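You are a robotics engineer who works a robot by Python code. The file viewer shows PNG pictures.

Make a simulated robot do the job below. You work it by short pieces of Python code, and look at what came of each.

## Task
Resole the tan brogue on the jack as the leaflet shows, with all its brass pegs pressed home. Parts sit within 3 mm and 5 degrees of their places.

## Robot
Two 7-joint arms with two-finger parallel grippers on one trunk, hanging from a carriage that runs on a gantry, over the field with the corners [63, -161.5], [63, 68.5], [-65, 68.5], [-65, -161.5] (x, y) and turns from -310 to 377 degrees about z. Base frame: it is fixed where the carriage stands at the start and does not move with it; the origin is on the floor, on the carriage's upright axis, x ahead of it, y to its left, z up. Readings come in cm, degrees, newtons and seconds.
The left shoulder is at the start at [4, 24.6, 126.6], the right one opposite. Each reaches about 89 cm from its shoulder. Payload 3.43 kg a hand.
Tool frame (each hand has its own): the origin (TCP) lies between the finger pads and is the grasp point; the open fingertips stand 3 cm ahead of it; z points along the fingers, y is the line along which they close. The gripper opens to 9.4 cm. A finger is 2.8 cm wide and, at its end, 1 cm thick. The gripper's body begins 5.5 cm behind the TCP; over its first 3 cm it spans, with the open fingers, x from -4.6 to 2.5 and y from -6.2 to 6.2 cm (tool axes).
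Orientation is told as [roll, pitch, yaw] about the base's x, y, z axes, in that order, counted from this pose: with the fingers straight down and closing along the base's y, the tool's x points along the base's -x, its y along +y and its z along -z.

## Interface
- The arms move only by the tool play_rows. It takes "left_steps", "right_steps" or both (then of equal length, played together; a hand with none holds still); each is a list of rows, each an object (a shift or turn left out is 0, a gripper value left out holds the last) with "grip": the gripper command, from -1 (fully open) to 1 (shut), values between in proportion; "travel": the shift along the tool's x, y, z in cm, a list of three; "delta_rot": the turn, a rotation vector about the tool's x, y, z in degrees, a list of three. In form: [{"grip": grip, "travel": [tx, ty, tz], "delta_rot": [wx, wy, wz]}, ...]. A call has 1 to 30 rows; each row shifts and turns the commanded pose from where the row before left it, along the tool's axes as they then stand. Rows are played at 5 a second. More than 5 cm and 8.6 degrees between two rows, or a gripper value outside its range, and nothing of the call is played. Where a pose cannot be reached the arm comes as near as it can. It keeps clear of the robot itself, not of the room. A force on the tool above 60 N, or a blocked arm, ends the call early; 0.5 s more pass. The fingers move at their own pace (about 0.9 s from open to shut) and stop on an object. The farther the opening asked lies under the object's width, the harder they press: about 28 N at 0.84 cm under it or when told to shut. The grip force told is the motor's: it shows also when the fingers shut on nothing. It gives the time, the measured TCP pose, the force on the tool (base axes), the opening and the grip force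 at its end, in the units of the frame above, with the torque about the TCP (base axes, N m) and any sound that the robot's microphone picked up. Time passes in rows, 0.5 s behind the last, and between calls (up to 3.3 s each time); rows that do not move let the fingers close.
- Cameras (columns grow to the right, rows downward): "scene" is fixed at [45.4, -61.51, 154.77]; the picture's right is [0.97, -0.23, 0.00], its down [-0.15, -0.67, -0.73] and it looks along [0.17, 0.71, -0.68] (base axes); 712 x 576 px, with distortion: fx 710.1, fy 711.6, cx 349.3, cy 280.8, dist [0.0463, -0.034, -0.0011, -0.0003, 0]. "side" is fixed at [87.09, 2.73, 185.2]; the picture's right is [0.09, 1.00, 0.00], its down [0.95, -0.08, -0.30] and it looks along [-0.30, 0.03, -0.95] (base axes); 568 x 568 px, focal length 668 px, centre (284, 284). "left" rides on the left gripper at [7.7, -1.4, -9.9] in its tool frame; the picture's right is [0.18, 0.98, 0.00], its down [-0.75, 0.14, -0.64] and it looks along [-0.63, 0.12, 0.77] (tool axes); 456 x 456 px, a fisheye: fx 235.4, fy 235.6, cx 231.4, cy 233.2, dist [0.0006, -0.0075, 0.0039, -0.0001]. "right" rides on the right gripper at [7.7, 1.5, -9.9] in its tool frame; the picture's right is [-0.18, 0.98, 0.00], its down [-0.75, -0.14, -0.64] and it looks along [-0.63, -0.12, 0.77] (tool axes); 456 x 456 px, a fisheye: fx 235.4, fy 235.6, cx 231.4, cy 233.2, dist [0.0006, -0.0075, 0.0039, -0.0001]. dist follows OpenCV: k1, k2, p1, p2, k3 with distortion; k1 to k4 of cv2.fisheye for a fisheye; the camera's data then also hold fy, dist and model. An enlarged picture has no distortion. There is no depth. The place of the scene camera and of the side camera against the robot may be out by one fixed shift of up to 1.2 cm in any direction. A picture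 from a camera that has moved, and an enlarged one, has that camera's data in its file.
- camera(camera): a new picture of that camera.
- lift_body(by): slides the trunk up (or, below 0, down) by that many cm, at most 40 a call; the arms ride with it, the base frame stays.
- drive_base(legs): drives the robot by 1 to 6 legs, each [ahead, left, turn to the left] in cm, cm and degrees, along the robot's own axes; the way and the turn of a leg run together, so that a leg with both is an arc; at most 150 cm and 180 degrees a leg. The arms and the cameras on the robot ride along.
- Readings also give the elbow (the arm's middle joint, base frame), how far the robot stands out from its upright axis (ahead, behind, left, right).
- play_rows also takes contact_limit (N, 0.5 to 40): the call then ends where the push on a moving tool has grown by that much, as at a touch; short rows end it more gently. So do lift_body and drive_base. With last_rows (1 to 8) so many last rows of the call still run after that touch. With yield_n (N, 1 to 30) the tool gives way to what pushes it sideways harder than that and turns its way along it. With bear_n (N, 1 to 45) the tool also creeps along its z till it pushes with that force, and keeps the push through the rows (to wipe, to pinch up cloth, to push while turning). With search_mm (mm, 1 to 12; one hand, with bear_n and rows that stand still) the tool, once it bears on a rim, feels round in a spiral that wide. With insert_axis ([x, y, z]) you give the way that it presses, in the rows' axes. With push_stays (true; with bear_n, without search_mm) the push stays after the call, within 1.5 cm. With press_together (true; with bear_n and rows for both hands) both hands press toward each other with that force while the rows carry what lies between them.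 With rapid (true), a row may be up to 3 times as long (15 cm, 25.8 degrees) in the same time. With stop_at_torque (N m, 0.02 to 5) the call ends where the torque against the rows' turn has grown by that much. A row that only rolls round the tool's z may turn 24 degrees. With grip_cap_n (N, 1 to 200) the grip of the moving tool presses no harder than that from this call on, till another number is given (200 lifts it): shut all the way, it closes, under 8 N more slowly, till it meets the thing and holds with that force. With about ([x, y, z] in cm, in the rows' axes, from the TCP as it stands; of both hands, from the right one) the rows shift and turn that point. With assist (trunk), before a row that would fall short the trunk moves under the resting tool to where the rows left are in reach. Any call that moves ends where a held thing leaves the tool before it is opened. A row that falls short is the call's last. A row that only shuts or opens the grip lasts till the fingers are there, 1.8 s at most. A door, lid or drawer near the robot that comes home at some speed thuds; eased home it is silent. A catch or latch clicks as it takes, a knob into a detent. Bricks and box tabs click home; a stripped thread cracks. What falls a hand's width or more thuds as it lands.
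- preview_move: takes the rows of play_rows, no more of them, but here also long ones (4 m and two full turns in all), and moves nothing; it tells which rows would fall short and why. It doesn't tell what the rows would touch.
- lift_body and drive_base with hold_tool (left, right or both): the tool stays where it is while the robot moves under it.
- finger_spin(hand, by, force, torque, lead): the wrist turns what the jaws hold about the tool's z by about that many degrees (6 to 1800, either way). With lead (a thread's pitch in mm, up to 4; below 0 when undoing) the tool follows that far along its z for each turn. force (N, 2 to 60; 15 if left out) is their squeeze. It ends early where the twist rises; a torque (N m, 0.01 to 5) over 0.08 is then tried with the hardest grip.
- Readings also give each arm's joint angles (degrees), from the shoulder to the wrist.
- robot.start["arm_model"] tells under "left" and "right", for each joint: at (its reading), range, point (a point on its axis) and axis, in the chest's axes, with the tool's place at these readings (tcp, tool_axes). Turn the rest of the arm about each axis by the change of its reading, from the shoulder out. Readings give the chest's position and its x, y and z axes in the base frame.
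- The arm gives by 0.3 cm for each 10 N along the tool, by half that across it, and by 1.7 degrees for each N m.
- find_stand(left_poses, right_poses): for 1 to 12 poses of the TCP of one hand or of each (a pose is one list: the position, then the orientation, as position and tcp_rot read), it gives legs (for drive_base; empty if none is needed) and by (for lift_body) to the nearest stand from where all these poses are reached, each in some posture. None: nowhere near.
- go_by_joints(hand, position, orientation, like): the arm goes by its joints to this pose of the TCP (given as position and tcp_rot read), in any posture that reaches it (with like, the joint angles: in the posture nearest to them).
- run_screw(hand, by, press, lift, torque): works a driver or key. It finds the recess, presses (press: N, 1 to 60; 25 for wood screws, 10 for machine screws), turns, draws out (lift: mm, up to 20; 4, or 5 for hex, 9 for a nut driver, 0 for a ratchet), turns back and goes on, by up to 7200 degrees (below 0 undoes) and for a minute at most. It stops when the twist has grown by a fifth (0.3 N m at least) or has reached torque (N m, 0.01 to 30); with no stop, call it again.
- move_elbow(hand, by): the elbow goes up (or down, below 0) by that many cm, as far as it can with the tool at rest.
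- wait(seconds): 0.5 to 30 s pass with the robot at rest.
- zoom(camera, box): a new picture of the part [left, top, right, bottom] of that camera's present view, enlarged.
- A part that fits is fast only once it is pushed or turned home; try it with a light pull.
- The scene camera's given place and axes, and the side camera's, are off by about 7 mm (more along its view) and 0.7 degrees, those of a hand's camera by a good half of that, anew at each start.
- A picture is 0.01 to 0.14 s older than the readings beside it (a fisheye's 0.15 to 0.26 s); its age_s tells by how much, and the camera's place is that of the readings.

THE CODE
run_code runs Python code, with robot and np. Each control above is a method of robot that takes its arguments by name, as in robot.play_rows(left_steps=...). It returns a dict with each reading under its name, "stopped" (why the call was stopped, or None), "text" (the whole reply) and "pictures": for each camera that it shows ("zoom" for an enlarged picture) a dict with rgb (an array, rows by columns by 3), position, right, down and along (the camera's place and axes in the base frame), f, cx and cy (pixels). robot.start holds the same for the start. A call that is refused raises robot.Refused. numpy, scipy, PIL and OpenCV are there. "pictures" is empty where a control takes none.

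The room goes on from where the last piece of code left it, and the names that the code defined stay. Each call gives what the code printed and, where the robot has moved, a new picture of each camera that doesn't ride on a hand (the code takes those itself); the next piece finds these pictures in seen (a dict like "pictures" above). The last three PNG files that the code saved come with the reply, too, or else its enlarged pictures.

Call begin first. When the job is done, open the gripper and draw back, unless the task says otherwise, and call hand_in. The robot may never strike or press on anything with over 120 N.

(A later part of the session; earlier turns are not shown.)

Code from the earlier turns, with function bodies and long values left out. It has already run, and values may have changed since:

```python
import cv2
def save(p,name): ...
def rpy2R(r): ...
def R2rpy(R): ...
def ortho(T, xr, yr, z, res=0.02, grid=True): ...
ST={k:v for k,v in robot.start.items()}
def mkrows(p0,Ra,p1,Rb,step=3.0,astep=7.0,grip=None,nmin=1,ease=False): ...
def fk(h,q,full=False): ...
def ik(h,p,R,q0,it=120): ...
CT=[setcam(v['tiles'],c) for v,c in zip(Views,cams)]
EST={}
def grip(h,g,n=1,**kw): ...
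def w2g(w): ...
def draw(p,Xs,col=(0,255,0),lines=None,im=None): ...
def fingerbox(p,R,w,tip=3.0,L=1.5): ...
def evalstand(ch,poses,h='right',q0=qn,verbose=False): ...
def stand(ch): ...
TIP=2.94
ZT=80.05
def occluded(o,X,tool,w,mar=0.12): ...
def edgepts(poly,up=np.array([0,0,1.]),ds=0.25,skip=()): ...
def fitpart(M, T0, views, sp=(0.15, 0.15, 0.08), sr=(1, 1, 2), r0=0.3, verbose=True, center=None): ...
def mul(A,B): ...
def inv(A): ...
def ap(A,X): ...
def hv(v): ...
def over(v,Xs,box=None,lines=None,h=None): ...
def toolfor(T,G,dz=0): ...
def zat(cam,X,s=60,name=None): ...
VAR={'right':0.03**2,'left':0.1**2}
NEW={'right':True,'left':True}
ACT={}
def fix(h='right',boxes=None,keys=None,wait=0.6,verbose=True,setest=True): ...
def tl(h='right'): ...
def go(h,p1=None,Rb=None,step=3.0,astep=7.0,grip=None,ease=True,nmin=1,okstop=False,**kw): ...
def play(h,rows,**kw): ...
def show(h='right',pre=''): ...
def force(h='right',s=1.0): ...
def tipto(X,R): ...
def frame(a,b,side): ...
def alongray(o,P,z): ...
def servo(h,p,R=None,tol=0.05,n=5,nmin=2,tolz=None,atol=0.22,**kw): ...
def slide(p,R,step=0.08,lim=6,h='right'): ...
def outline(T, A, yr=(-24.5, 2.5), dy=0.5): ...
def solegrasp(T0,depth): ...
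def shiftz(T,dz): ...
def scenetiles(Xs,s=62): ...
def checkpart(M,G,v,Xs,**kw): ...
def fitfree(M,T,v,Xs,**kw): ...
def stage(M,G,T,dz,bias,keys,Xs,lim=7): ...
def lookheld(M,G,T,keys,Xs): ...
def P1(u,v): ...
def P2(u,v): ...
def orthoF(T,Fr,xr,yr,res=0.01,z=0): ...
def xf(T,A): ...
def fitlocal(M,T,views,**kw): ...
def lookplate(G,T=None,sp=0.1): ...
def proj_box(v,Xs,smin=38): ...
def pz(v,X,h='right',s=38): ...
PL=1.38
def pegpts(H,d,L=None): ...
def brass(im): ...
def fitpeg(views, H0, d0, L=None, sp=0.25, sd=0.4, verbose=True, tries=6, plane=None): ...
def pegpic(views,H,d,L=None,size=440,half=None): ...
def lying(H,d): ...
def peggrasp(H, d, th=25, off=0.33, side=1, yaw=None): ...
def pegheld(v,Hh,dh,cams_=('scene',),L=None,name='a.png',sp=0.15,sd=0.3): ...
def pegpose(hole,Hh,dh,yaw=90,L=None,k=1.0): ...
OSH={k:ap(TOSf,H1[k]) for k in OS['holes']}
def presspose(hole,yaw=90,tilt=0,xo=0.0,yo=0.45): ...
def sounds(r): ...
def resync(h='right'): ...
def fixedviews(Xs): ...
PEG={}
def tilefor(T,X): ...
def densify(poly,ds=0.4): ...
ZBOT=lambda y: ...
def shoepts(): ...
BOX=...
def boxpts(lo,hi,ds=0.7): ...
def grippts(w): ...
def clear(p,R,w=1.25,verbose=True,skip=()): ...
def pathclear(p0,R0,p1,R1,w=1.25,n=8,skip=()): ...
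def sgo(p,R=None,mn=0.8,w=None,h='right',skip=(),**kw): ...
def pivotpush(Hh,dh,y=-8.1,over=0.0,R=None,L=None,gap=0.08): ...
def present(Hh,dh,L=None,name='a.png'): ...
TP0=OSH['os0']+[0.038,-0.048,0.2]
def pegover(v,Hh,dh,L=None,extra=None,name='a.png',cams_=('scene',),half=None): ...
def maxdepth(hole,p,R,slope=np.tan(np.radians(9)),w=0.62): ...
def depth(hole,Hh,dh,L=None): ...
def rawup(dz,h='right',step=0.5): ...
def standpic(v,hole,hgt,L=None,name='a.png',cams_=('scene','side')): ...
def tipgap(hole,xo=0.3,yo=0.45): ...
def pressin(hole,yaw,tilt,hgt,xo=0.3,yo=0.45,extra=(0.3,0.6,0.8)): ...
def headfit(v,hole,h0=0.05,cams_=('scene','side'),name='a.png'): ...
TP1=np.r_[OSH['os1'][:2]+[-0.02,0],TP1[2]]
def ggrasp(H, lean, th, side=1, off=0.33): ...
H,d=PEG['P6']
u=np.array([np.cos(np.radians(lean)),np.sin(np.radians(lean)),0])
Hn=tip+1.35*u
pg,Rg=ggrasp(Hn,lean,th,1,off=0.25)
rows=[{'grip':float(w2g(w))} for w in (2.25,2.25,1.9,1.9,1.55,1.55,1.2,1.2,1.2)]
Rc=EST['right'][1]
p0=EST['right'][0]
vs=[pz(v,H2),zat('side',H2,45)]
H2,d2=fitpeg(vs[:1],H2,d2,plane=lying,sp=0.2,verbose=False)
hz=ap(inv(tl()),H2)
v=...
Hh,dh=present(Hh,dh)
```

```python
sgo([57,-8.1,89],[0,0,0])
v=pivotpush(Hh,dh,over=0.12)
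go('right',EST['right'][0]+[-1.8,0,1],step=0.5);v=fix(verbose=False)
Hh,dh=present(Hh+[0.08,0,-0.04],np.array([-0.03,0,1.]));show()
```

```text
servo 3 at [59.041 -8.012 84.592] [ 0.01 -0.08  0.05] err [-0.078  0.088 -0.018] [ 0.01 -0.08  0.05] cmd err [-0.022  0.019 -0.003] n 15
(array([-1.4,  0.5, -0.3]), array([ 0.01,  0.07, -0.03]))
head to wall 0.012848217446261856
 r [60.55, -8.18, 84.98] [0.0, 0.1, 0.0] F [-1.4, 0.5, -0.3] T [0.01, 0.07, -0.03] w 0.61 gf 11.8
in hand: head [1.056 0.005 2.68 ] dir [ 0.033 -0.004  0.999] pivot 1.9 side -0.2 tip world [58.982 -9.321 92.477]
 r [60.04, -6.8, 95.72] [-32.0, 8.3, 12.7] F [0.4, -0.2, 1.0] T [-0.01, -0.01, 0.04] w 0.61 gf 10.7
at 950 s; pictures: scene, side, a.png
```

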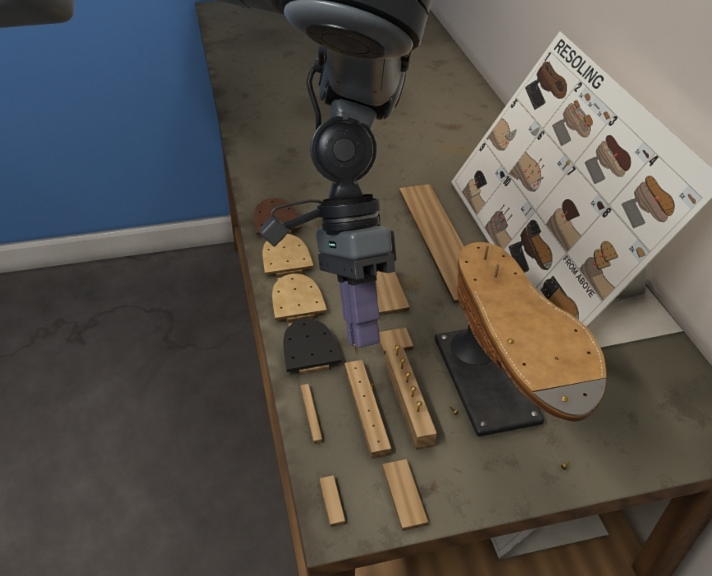

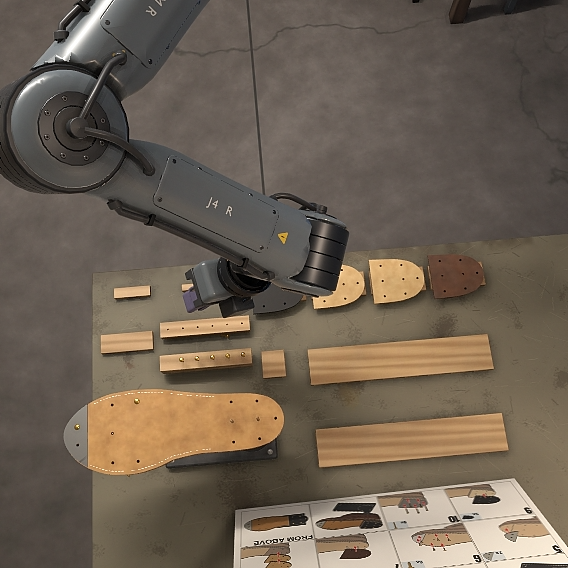

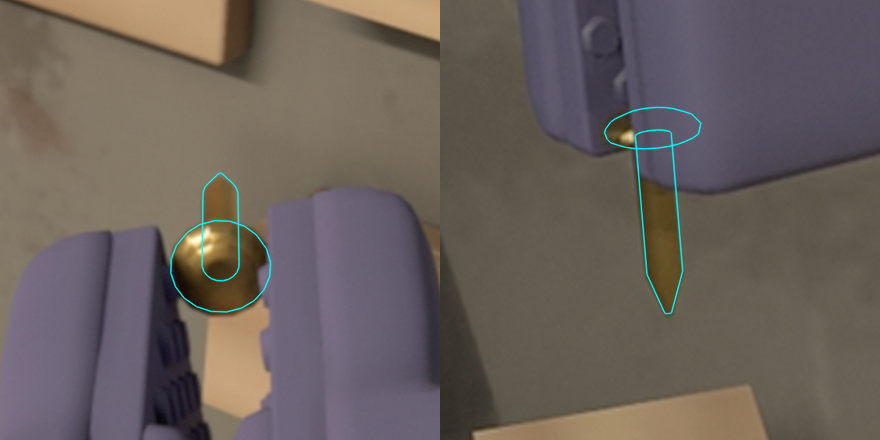

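```python
hole=np.r_[OSH['os1'][:2]+[-0.015,-0.005],TP1[2]]
p,Rr=pegpose(hole,Hh,dh,yaw=240);print(maxdepth(hole,p,Rr));evalstand(ST['chest position'],[(p,Rr)],q0=[100,55,-124,71,-70,7,-130],verbose=True)
sgo([62,-10,106],[0,0,60]);sgo([76.5,-20,106],[0,0,160]);sgo(p+[0,0,3],Rr)
v=fix()
v=servo('right',p+[0,0,0.35],Rr,tol=0.045,nmin=3,n=7)
show()
vs=pegover(v,Hh,dh,extra=[hole])
```

```text
0.9503060486984793
   [ 78.459 -24.315 101.541] [   0.   -2. -120.] [  97.   53. -125.   60.  -68.   16. -140.] 0.0 16
fix [ 78.469 -24.142 104.613] [   0.61    -2.101 -119.995] n 20 e 0.83 sd 0.011 vs read [ 0.02  -0.003  0.021] vs est [0.01  0.173 0.072] [-0.35 -0.23  0.02]
servo 5 at [ 78.483 -24.31  101.921] [   0.35   -1.84 -119.99] err [0.024 0.005 0.03 ] [ 0.01 -0.14  0.02] cmd err [0.011 0.002 0.008] n 16
 r [78.48, -24.32, 101.96] [0.2, -1.8, -120.1] F [-0.1, -0.1, 0.3] T [0.01, 0.01, -0.01] w 0.61 gf 11.5
at 971 s; pictures: scene, side, a.png
```

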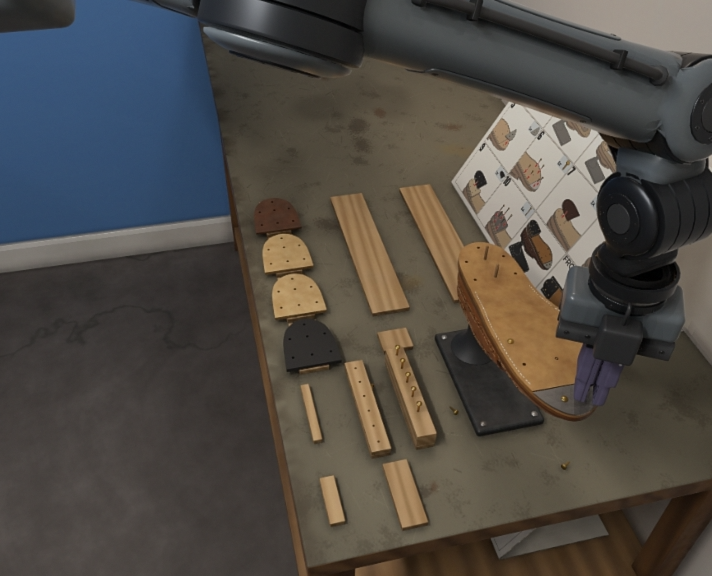

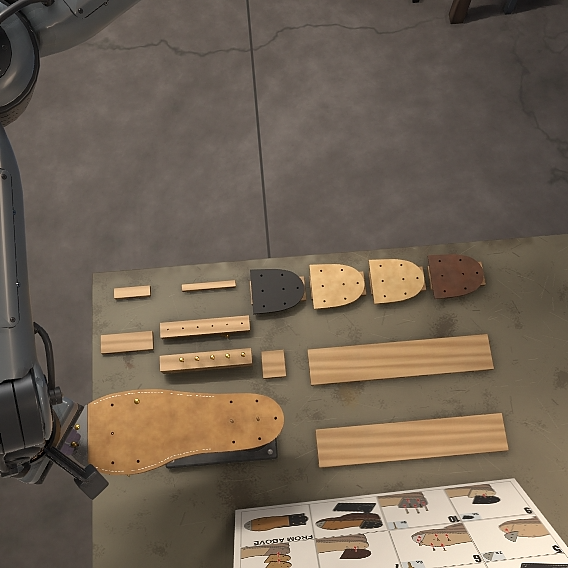

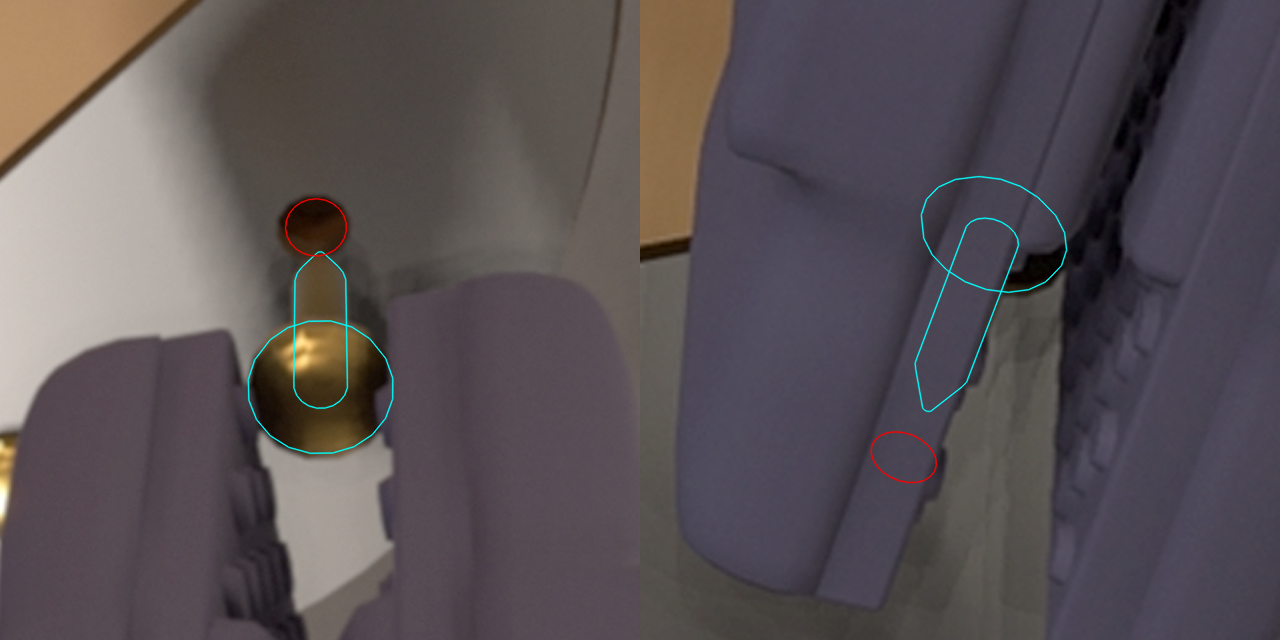

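```python
def insert(hole,p,Hh,dh,L=None,d1=0.75,d2=1.0,need=0.25):
    r,F=slide(p-[0,0,d1],EST['right'][1],step=0.06,lim=4)
    v=fix(setest=False,wait=0,verbose=False);dp=depth(hole,Hh,dh,L);print('depth',dp)
    if dp[0]<need: return v,False
    r,F=slide(p-[0,0,d2],EST['right'][1],step=0.06,lim=10)
    v=fix(setest=False,wait=0,verbose=False);print('depth',depth(hole,Hh,dh,L));show()
    return v,True
v,ok=insert(hole,p,Hh,dh)
vs=pegover(v,Hh,dh,extra=[hole])
```

```text
STOPPED stopped in row 17 (right hand): the force on the tool changed by as much as was asked; the comm
slide: z left 0.37 F [ 0.2 -0.3 -0.2] T [-0.01 -0.02  0.01]
depth (np.float64(0.34), array([ 0.04, -0.04]))
slide: z left 0.00 F [-0.5  0.2  6.4] T [ 0.06 -0.03  0.  ]
depth (np.float64(0.76), array([ 0.1 , -0.03]))
 r [78.44, -24.46, 100.83] [0.5, -1.6, -120.0] F [-0.5, 0.2, 6.4] T [0.06, -0.03, 0.0] w 0.61 gf 10.7
at 980 s; pictures: scene, side, a.png
```

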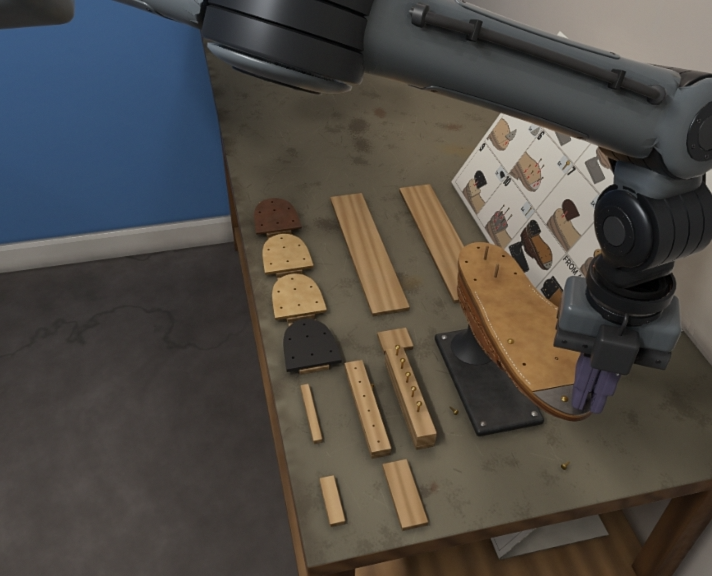

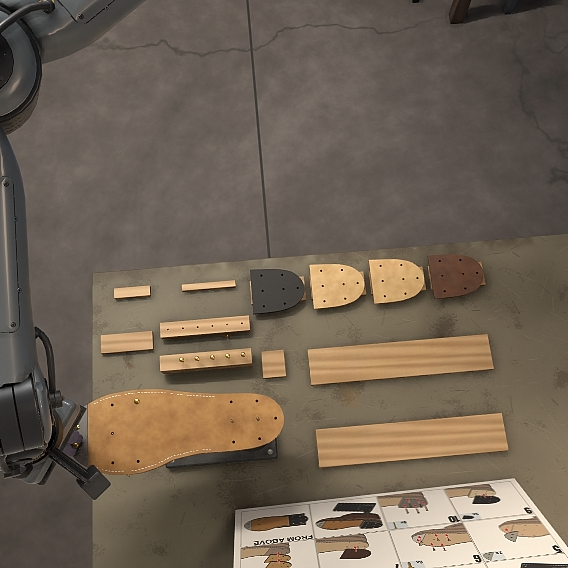

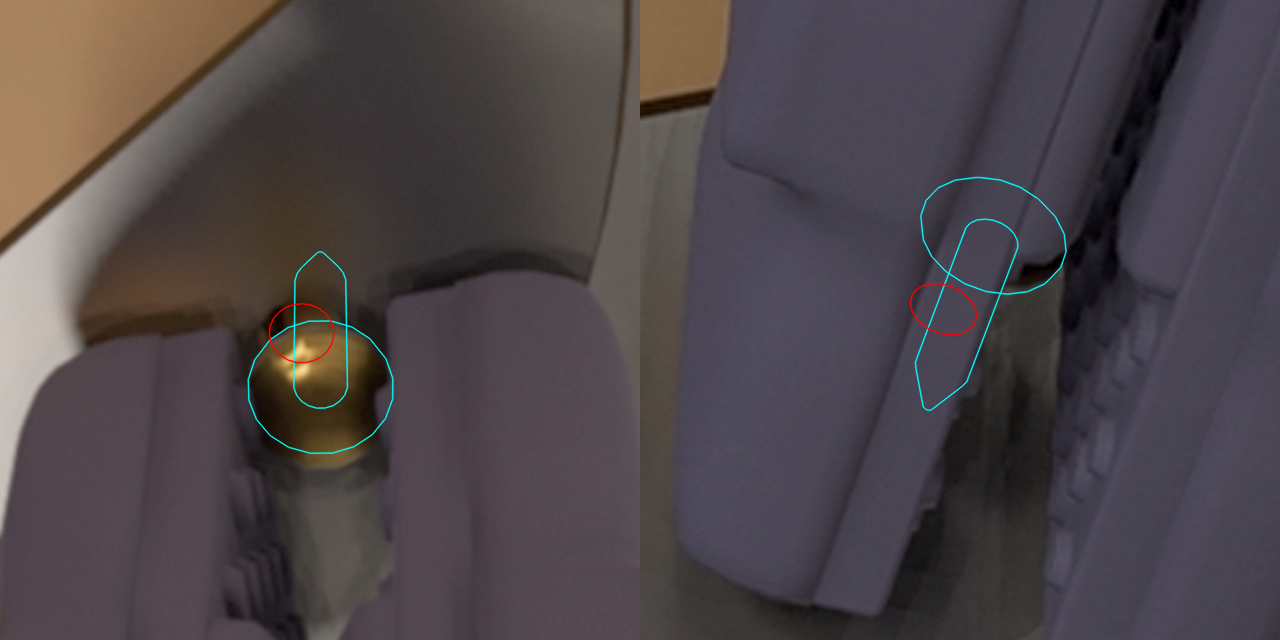

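```python
def release(hole,hgt=0.7,w=1.3,up=3.0,cams_=('scene','side')):
    rawup(0.22,step=0.08);print(force()[0])
    grip('right',w2g(w),n=3);show()
    rawup(up);v=fix(verbose=False)
    return v,standpic(v,hole,hgt,cams_=cams_)
v,vs=release(hole)
```

```text
[ 1.4 -0.5  2.9]
 r [78.33, -24.55, 100.58] [0.3, -1.7, -120.2] F [-0.2, 0.7, -0.8] T [0.0, -0.01, 0.01] w 1.29 gf 0.0
at 985 s; pictures: scene, side, a.png
```

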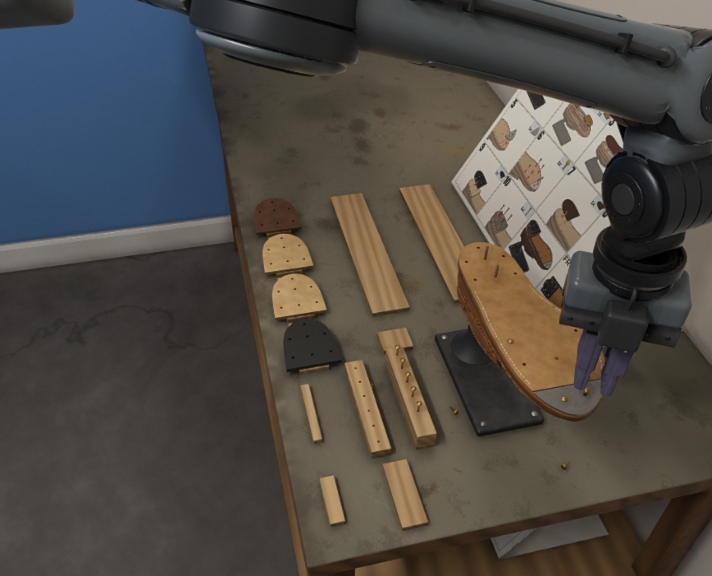

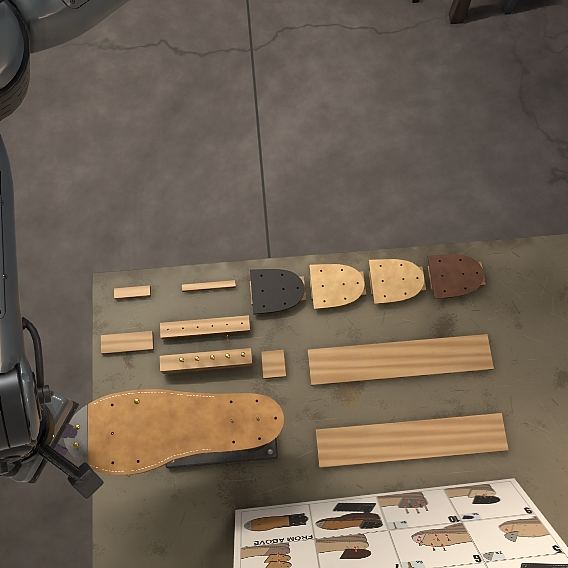

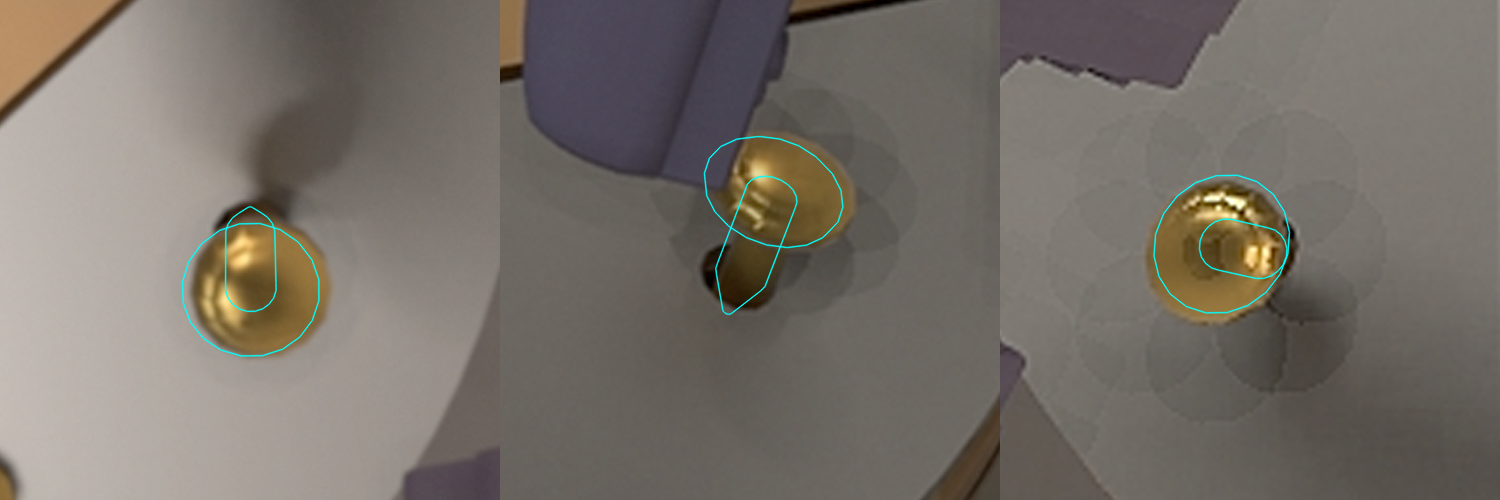

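```python
def pressin(hole,yaw,tilt,hgt,xo=0.3,yo=0.45,extra=(0.3,0.65,0.85,1.0),drift=(-0.28,0.14),fmax=27):
    pq,Rq=presspose(hole,yaw=yaw,tilt=tilt,xo=xo,yo=yo)
    grip('right',1,grip_cap_n=200);grip('right',1,n=3)
    go('right',pq+[0,0,hgt+1.5],Rq,step=1);fix(verbose=False)
    servo('right',pq+[0,0,hgt+0.45],Rq,tol=0.08,nmin=1,n=3,tolz=0.1,atol=0.6)
    Rq=EST['right'][1];go('right',pq+[0,0,hgt+0.1],Rq,step=0.1)
    for e in extra:
        p0=EST['right'][0];p1=pq-[0,0,e]+np.r_[drift,0]*min(1,0.3+0.7*e)
        r=play('right',mkrows(p0,Rq,p1,Rq,0.08),contact_limit=38);EST['right']=(p1,Rq)
        F,T=force();v=fix(setest=False,wait=0,verbose=False);print('cmd',-e,'F',F,'T',T,'gap',tipgap(hole,xo,yo),'xy',(ap(tl(),[xo,yo,TIP])-hole)[:2])
        if r['stopped'] or F[2]>fmax: break
    rawup(5.0);resync();v=fix(verbose=False)
    return v
v=pressin(hole,240,7,0.85,yo=-0.45)
vs=headfit(v,hole,cams_=('scene',));zat('scene',(TP0+TP1)/2,62,'b.png')
```

```text
servo 2 at [ 79.251 -24.327 101.531] [  -3.26    5.91 -120.2 ] err [ 0.056 -0.001 -0.075] [-0.25 -0.14 -0.04] cmd err [ 0.013 -0.001 -0.022] n 21
cmd -0.3 F [-0.5 -1.2 11.1] T [ 0.04  0.03 -0.01] gap 0.193 xy [-0.07  -0.108]
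cmd -0.65 F [-2.1 -1.9 18.7] T [0.01 0.06 0.01] gap 0.16 xy [-0.07  -0.115]
cmd -0.85 F [-3.2 -2.6 23.4] T [ 0.12  0.11 -0.01] gap 0.14 xy [-0.064 -0.124]
cmd -1.0 F [-1.2 -2.5 24.6] T [0.11 0.03 0.  ] gap 0.136 xy [-0.061 -0.129]
at 1007 s; pictures: scene, side, a.png, b.png
```

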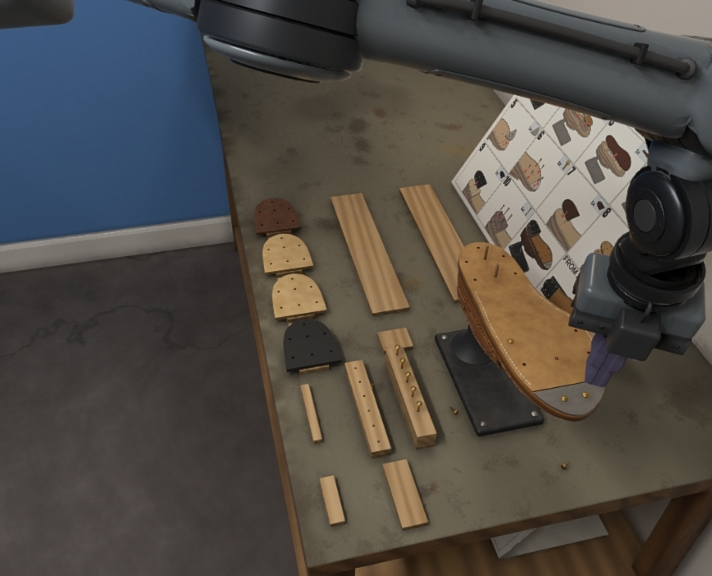

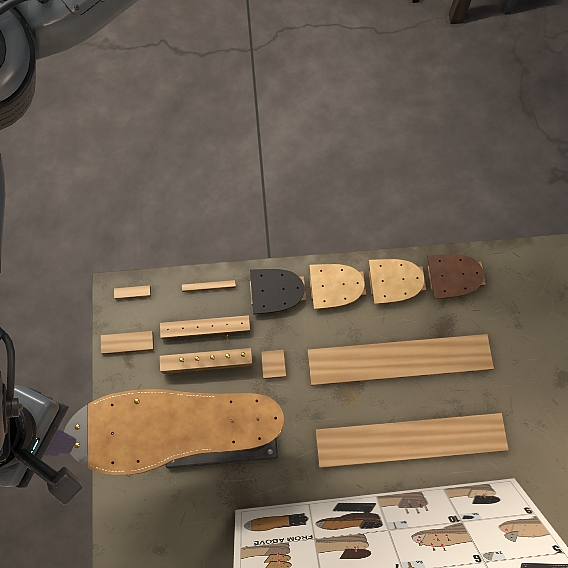

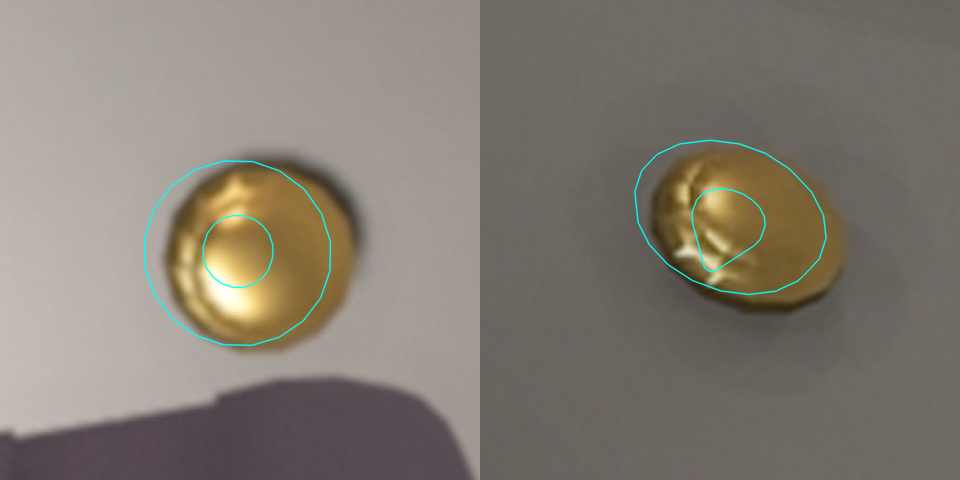

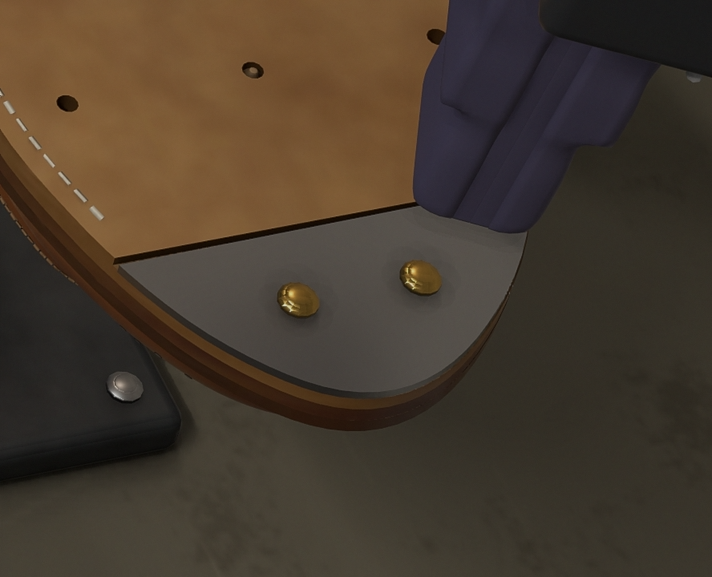

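```python
sgo([74,-18,107],[0,0,150]);sgo([66,0,104],[0,0,90])
H,d=PEG['P5'];vs=[zat('scene',H+d*0.7,50)]
H2,d2=fitpeg(vs,H,d,plane=lying);save(pegpic(vs,H2,d2),'a.png')
for lean in (-150,-140,-130,-120):
    for th in (52,58,64):
        pg,Rg=ggrasp(H,lean,th,1,off=0.0);print(lean,th,end='');clear(pg,Rg,1.8)
save(ortho(CT[1],(58,100),(-30,-12),ZT,res=0.04),'b.png')
```

```text
peg H [ 81.592 -21.443  80.396] d [ 0.854  0.483 -0.194] tip [ 82.77  -20.776  80.128] score 0.48 moved [-0.014 -0.015  0.009]
-150 52   [('cam-table', -0.27), ('body-shoe', 0.24), ('wrist-shoe', 0.26), ('cam-r_fc', 2.37)]
-150 58   [('cam-table', -0.69), ('body-shoe', 0.48), ('wrist-shoe', 1.17), ('cam-r_fc', 2.33)]
-150 64   [('cam-table', -1.07), ('body-shoe', 1.66), ('cam-r_fc', 2.34), ('wrist-shoe', 2.59)]
-140 52   [('body-shoe', 0.08), ('wrist-shoe', 0.32), ('cam-table', 1.81), ('finger-jack', 3.85)]
-140 58   [('body-shoe', 0.93), ('cam-table', 1.27), ('wrist-shoe', 1.69), ('body-table', 3.54)]
-140 64   [('cam-table', 0.83), ('body-shoe', 2.1), ('body-table', 2.71), ('wrist-shoe', 3.15)]
-130 52   [('body-shoe', 0.58), ('wrist-shoe', 1.02), ('cam-table', 3.67), ('finger-jack', 3.88)]
-130 58   [('body-shoe', 1.71), ('wrist-shoe', 2.32), ('cam-table', 3.13), ('body-table', 3.54)]
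-130 64   [('body-table', 2.71), ('body-shoe', 2.72), ('cam-table', 2.72), ('wrist-shoe', 3.75)]
-120 52   [('body-shoe', 1.18), ('wrist-shoe', 1.74), ('finger-jack', 3.97), ('body-table', 4.33)]
-120 58   [('body-shoe', 2.22), ('wrist-shoe', 3.14), ('body-table', 3.54), ('finger-jack', 4.23)]
-120 64   [('body-table', 2.71), ('body-shoe', 3.17), ('cam-table', 4.47), ('finger-jack', 4.48)]
at 1015 s; pictures: scene, side, a.png, b.png
```

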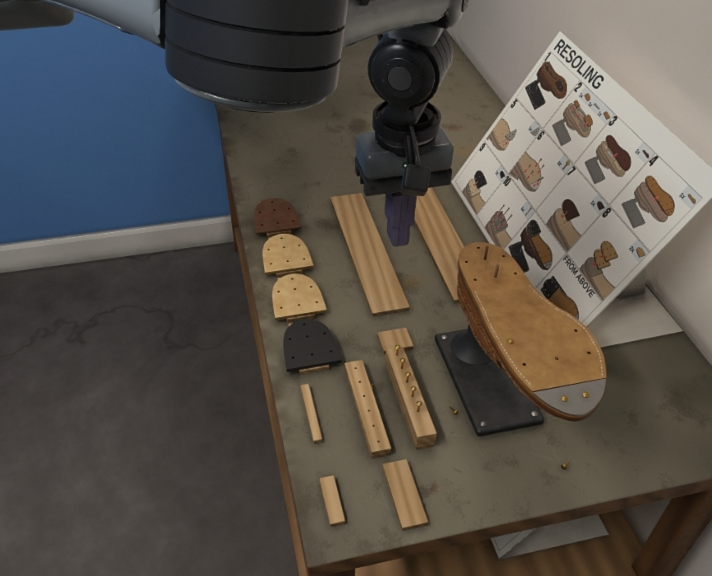

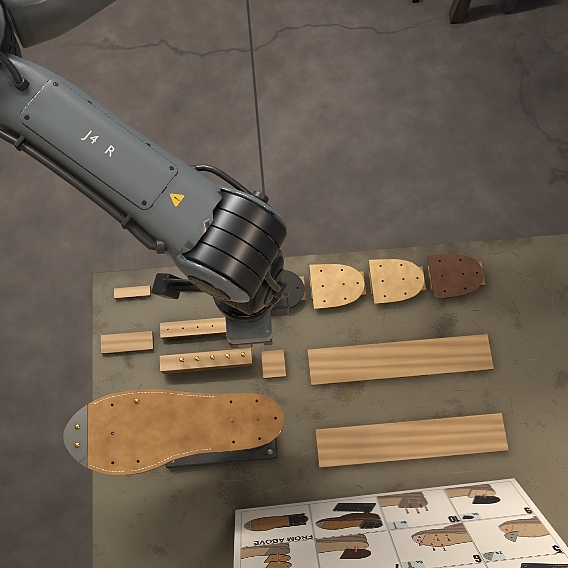

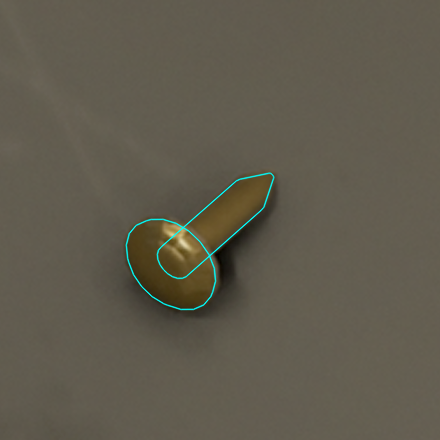

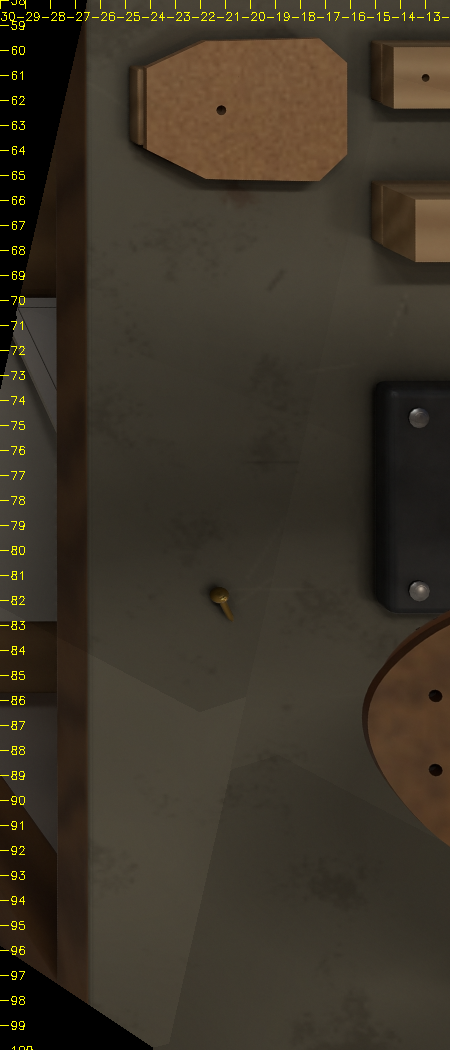

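```python
BOX['table']=([50,-26.6,70],[110,90,80.05])
PEG['P5']=(H2,d2);H,d=PEG['P5'];tip=H+d*PL
lean=-128;th=60;u=np.array([np.cos(np.radians(lean)),np.sin(np.radians(lean)),0]);Hn=tip+1.35*u
pg,Rg=ggrasp(Hn,lean,th,1,off=-0.1);print(pg,R2rpy(Rg),'lateral',np.cross(u,H-Hn)[2]);clear(pg,Rg,2.0)
pA=pg+u*4+[0,0,1.5];pB=pg+u*14+[0,0,4];pC=pg+u*16+[0,0,12];RC=rpy2R([0,-25,lean+180])
for P_,R_ in((pg+[0,0,1],Rg),(pA,Rg),(pB,Rg),(pC,RC)): clear(P_,R_,2.0)
res=[]
for x in (14,18,22,26):
    for y in (-25,-15,-5,5,15):
        for z in (112,120,128,136):
            m=evalstand([x,y,z],[(pg,Rg),(pB,Rg),(pC,RC)],q0=[70,50,-100,80,-30,-30,70]);res.append((m.min(),x,y,z))
res.sort(reverse=True);print([(float(a),b,c,e) for a,b,c,e in res[:16]])
```

```text
[ 80.864 -23.216  82.732] [ -0. -60.  52.] lateral -0.5175234686147544
   [('body-shoe', 2.36), ('cam-table', 3.09), ('wrist-shoe', 3.14), ('body-table', 3.27)]
   [('body-shoe', 1.55), ('wrist-shoe', 2.67), ('cam-table', 3.5), ('body-table', 4.27)]
   [('body-shoe', 3.26), ('body-table', 4.9), ('finger-shoe', 5.65), ('wrist-shoe', 6.28)]
   [('finger-shoe', 9.03), ('finger-r_fc', 10.91), ('body-table', 11.57), ('body-shoe', 11.65)]
   [('finger-shoe', 8.72), ('body-shoe', 10.36), ('wrist-shoe', 14.7), ('finger-r_fc', 15.58)]
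[(36.0, 22, -25, 136), (35.0, 18, -15, 136), (35.0, 18, -25, 136), (34.0, 26, -25, 136), (33.0, 14, -15, 136), (31.0, 14, -5, 136), (30.0, 22, -15, 136), (30.0, 14, -15, 128), (30.0, 14, -25, 128), (29.0, 22, -25, 128), (29.0, 18, -25, 128), (27.0, 18, -15, 128), (27.0, 14, -25, 120), (26.0, 26, -15, 136), (26.0, 26, -25, 128), (26.0, 22, -25, 120)]
at 1015 s; pictures: none, as the robot has not moved
```

```python
for ch in ([14,-5,136],[18,-5,136],[16,2,136],[14,8,136],[18,-10,132],[16,-5,130]):
    print(ch)
    for P_,R_ in((pg,Rg),(pB,Rg),(pC,RC),(np.array([60,-33,104.]),rpy2R([0,0,70]))):
        q,e,mg=ik('right',P_-np.array(ch),R_,[70,50,-100,80,-30,-30,70]);_,_,PP,_=fk('right',q,True)
        el=PP[3]+ch;print('   ',q.round(0),round(e,2),round(mg),'elbow',el.round(0),'to cam',np.linalg.norm(el-[45.4,-61.5,154.8]).round(0))
```

```text
[14, -5, 136]
    [ 51.  23. -92.  33.  -1.  32.  60.] 0.0 31 elbow [ 43. -40. 116.] to cam 45.0
    [ 49.  51. -93.  67.   1.  27.  59.] 0.0 54 elbow [ 36. -54. 120.] to cam 36.0
    [ 75.  54. -98.  83. -46.   4.  66.] 0.0 38 elbow [ 40. -55. 130.] to cam 27.0
    [ 107.   47. -124.  108.  -67.    5.   78.] 0.0 17 elbow [ 42. -53. 142.] to cam 16.0
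[18, -5, 136]
    [ 49.  32. -92.  51.   1.  24.  60.] 0.0 49 elbow [ 45. -45. 116.] to cam 42.0
    [ 47.  56. -93.  76.   4.  24.  58.] 0.0 54 elbow [ 37. -56. 121.] to cam 35.0
    [ 73.  60. -97.  92. -45.  -0.  67.] 0.0 39 elbow [ 41. -57. 130.] to cam 26.0
    [ 108.   51. -124.  117.  -67.    2.   82.] 0.0 17 elbow [ 45. -54. 142.] to cam 15.0
[16, 2, 136]
    [ 50.  31. -92.  37.  -1.  37.  60.] 0.0 35 elbow [ 43. -37. 116.] to cam 46.0
    [ 48.  56. -93.  63.   3.  36.  59.] 0.0 54 elbow [ 36. -49. 121.] to cam 37.0
    [ 74.  61. -98.  82. -46.   9.  59.] 0.0 38 elbow [ 38. -51. 130.] to cam 28.0
    [ 108.   59. -124.  109.  -70.    3.   68.] 0.0 14 elbow [ 39. -50. 141.] to cam 19.0
[14, 8, 136]
    [ 50.  17. -93.   2.   0.  58.  61.] 1.13 0 elbow [ 44. -24. 115.] to cam 55.0
    [ 49.  51. -93.  46.   1.  48.  60.] 0.0 44 elbow [ 36. -41. 120.] to cam 41.0
    [  76.   59. -101.   69.  -47.   17.   52.] 0.0 37 elbow [ 37. -44. 131.] to cam 31.0
    [ 108.   62. -124.  100.  -71.    5.   57.] 0.0 13 elbow [ 36. -45. 140.] to cam 24.0
[18, -10, 132]
    [ 52.  34. -92.  63.  -2.  14.  61.] 0.0 55 elbow [ 45. -51. 114.] to cam 43.0
    [ 50.  58. -93.  87.   0.  14.  59.] 0.0 54 elbow [ 38. -62. 119.] to cam 37.0
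    [ 79.  57. -98.  99. -49.  -3.  76.] 0.0 35 elbow [ 43. -61. 127.] to cam 28.0
    [ 115.   43. -125.  119.  -66.    7.   92.] 0.0 18 elbow [ 47. -56. 142.] to cam 14.0
[16, -5, 130]
    [ 55.  37. -91.  61.  -5.  20.  61.] 0.0 56 elbow [ 43. -48. 113.] to cam 44.0
    [ 53.  61. -92.  82.  -3.  21.  60.] 0.0 55 elbow [ 35. -58. 118.] to cam 38.0
    [  83.   60. -100.   93.  -51.    4.   71.] 0.0 33 elbow [ 40. -57. 127.] to cam 29.0
    [ 119.   49. -127.  115.  -69.   11.   82.] 0.0 15 elbow [ 42. -54. 140.] to cam 17.0
at 1015 s; pictures: none, as the robot has not moved
```

```python
sgo([66,-5,103],[0,0,70])
stand([18,2,136]);VAR['right']=0.1**2;NEW['right']=True;show()
grip('right',w2g(2.1))
sgo(pC,RC);print(ST['right_joint angles'],ST['right_elbow']);v=fix()
sgo(pB,Rg,step=2,astep=5);print(ST['right_joint angles'],ST['right_elbow']);v=fix()
sgo(pA,Rg,step=0.5,contact_limit=5);v=fix();show()
save(cv2.resize(v['F']['rgb'],None,fx=2,fy=2),'a.png')
```

```text
chest [18.58, 2.45, 136.32] [18.22, 2.66, 0.9]
 r [59.26, -32.87, 102.98] [-0.3, -0.2, 70.2] F [-0.9, 0.1, -0.2] T [0.0, 0.01, 0.0] w 0.02 gf 21.9
[79.2, 65.7, -108.1, 87.5, -40.0, 8.9, 61.7] [39.78, -51.26, 132.71]
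fix [ 71.146 -35.951  94.592] [ -0.079 -25.073  52.225] n 9 e 0.26 sd 0.049 vs read [0.093 0.009 0.03 ] vs est [ 0.133 -0.127 -0.141] [ 0.01 -0.1   0.19]
[48.1, 59.9, -99.2, 68.1, 10.4, 33.8, 62.7] [37.67, -49.4, 123.2]
fix [ 72.049 -34.081  86.783] [  0.171 -60.023  51.73 ] n 0 e 0.00 sd 0.0 vs read [0. 0. 0.] vs est [-0.195  0.168  0.05 ] [ 0.07  0.05 -0.12]
fix [ 78.371 -26.425  84.309] [  0.288 -60.027  51.639] n 0 e 0.00 sd 0.0 vs read [0. 0. 0.] vs est [-0.03  -0.057  0.076] [ 0.11  0.1  -0.11]
 r [78.3, -26.49, 84.37] [0.1, -60.0, 51.7] F [0.7, -0.6, -0.7] T [0.03, -0.02, -0.04] w 2.1 gf 0.1
at 1034 s; pictures: scene, side, a.png
```

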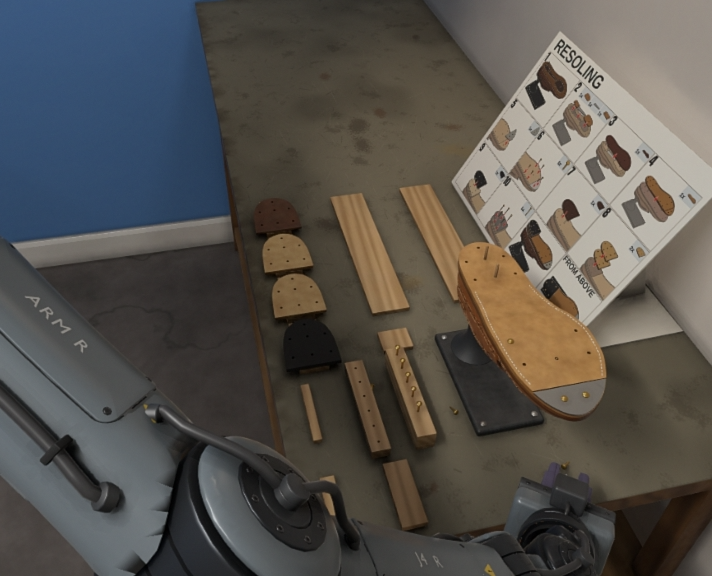

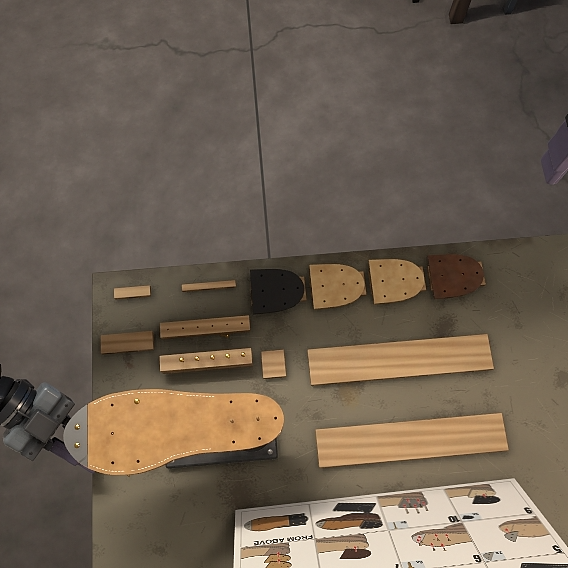

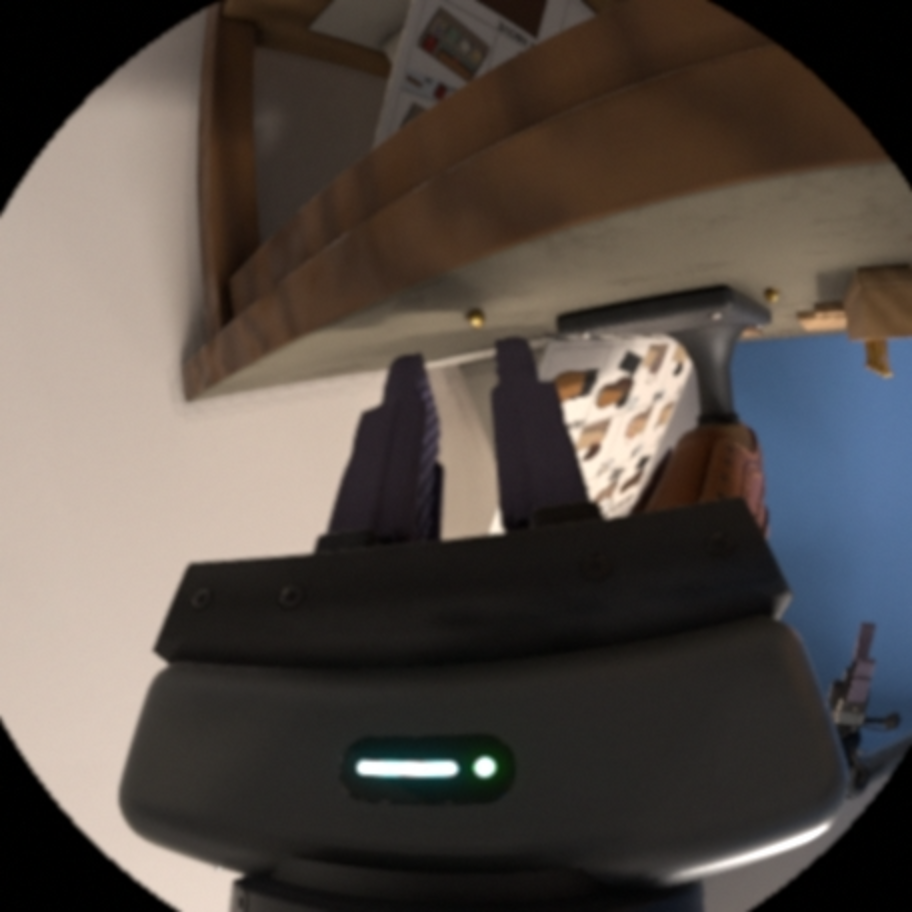

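```python
sgo(pg+u*1.2+[0,0,0.7],Rg,step=0.3,contact_limit=4);v=fix()
z1=zat('scene',H,50);X,Ln=fingerbox(*ACT['right'],ST['right_grip_width'],tip=TIP)
z1['rgb']=(255*(z1['rgb']/255.)**0.7).astype(np.uint8);save(draw(z1,X,lines=Ln),'b.png')
vs=[pz(v,H),zat('scene',H,50)];save(pegpic(vs,H,d,half=2.2,size=600),'a.png')
```

```text
fix [ 80.121 -24.131  83.449] [  0.176 -59.996  51.708] n 0 e 0.00 sd 0.0 vs read [0. 0. 0.] vs est [-0.004  0.031  0.017] [ 0.05  0.07 -0.14]
at 1038 s; pictures: scene, side, b.png, a.png
```

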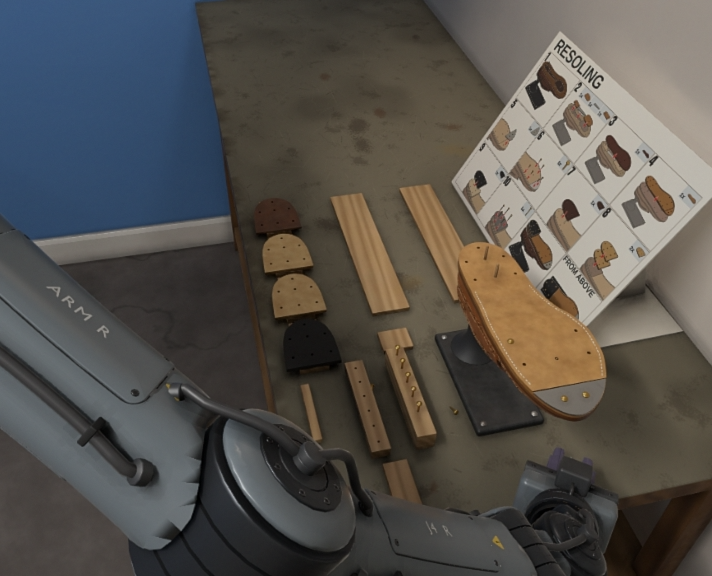

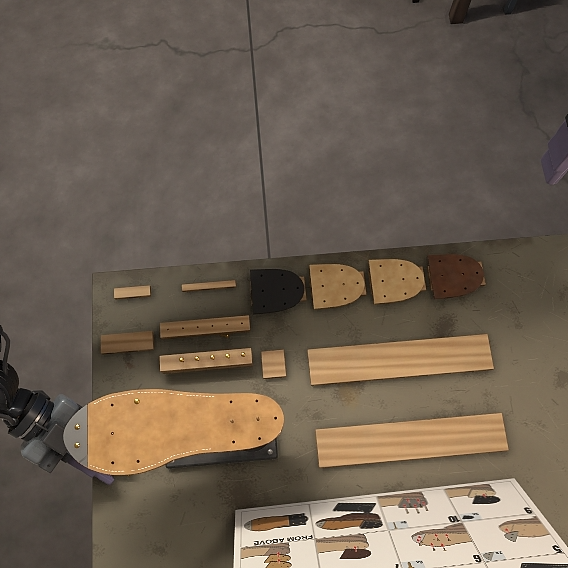

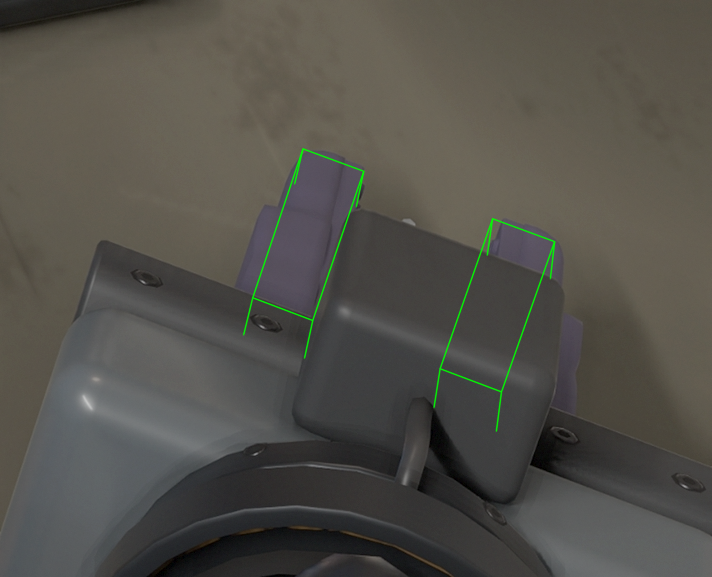

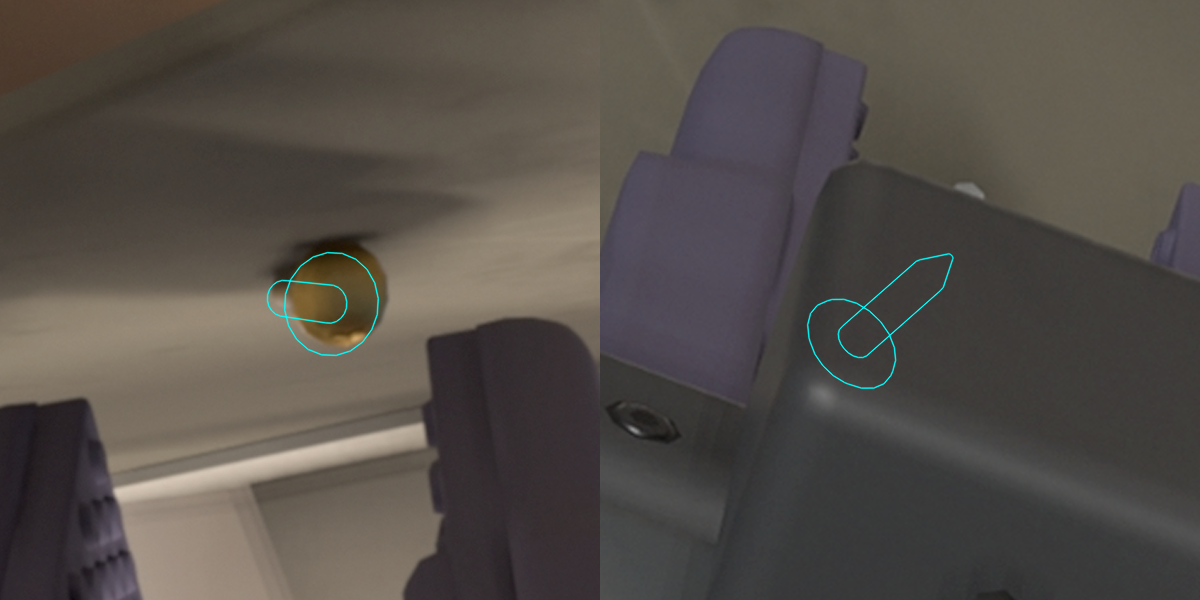

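```python
go('right',pg+[0,0,0.4]+Rg@[0,0.06,0],Rg,step=0.2,contact_limit=4);v=fix()
r,F=slide(EST['right'][0]-[0,0,0.85],EST['right'][1],step=0.06,lim=2.5)
v=fix(setest=False,wait=0);print('corner',ap(tl(),[1.4,0,TIP]),'target',Hn-0.1*u)
play('right',[{'grip':float(w2g(w))} for w in (1.75,1.75,1.45,1.45,1.1,1.1,1.1)]);show()
v=fix(setest=False)
vs=[pz(v,Hn),zat('scene',Hn,50)];save(pegpic(vs,Hn*[1,1,0]+[0,0,80.4],(-u+[0,0,-0.2])/1.02,half=2.2,size=600),'a.png')
```

```text
fix [ 80.758 -23.224  83.151] [  0.217 -59.972  51.686] n 0 e 0.00 sd 0.0 vs read [0. 0. 0.] vs est [-0.059 -0.045  0.019] [ 0.04  0.1  -0.13]
STOPPED stopped in row 10 (right hand): the force on the tool changed by as much as was asked; the comm
slide: z left 0.45 F [ 0.6 -0.8  0.2] T [0.01 0.01 0.01]
fix [ 80.759 -23.071  82.687] [  0.258 -59.983  51.667] n 0 e 0.00 sd 0.0 vs read [0. 0. 0.] vs est [-0.038  0.124 -0.057] [0.02 0.01 0.02]
corner [ 81.893 -21.615  80.004] target [ 82.001 -21.761  80.128]
 r [80.77, -23.13, 82.68] [-0.7, -60.1, 52.5] F [-0.1, -1.0, 0.3] T [-0.04, 0.02, -0.02] w 1.12 gf 0.1
fix [ 80.812 -23.123  82.715] [ -0.724 -60.188  52.498] n 0 e 0.00 sd 0.0 vs read [0. 0. 0.] vs est [ 0.015  0.071 -0.029] [-0.12 -0.5  -0.  ]
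at 1046 s; pictures: scene, side, a.png
```

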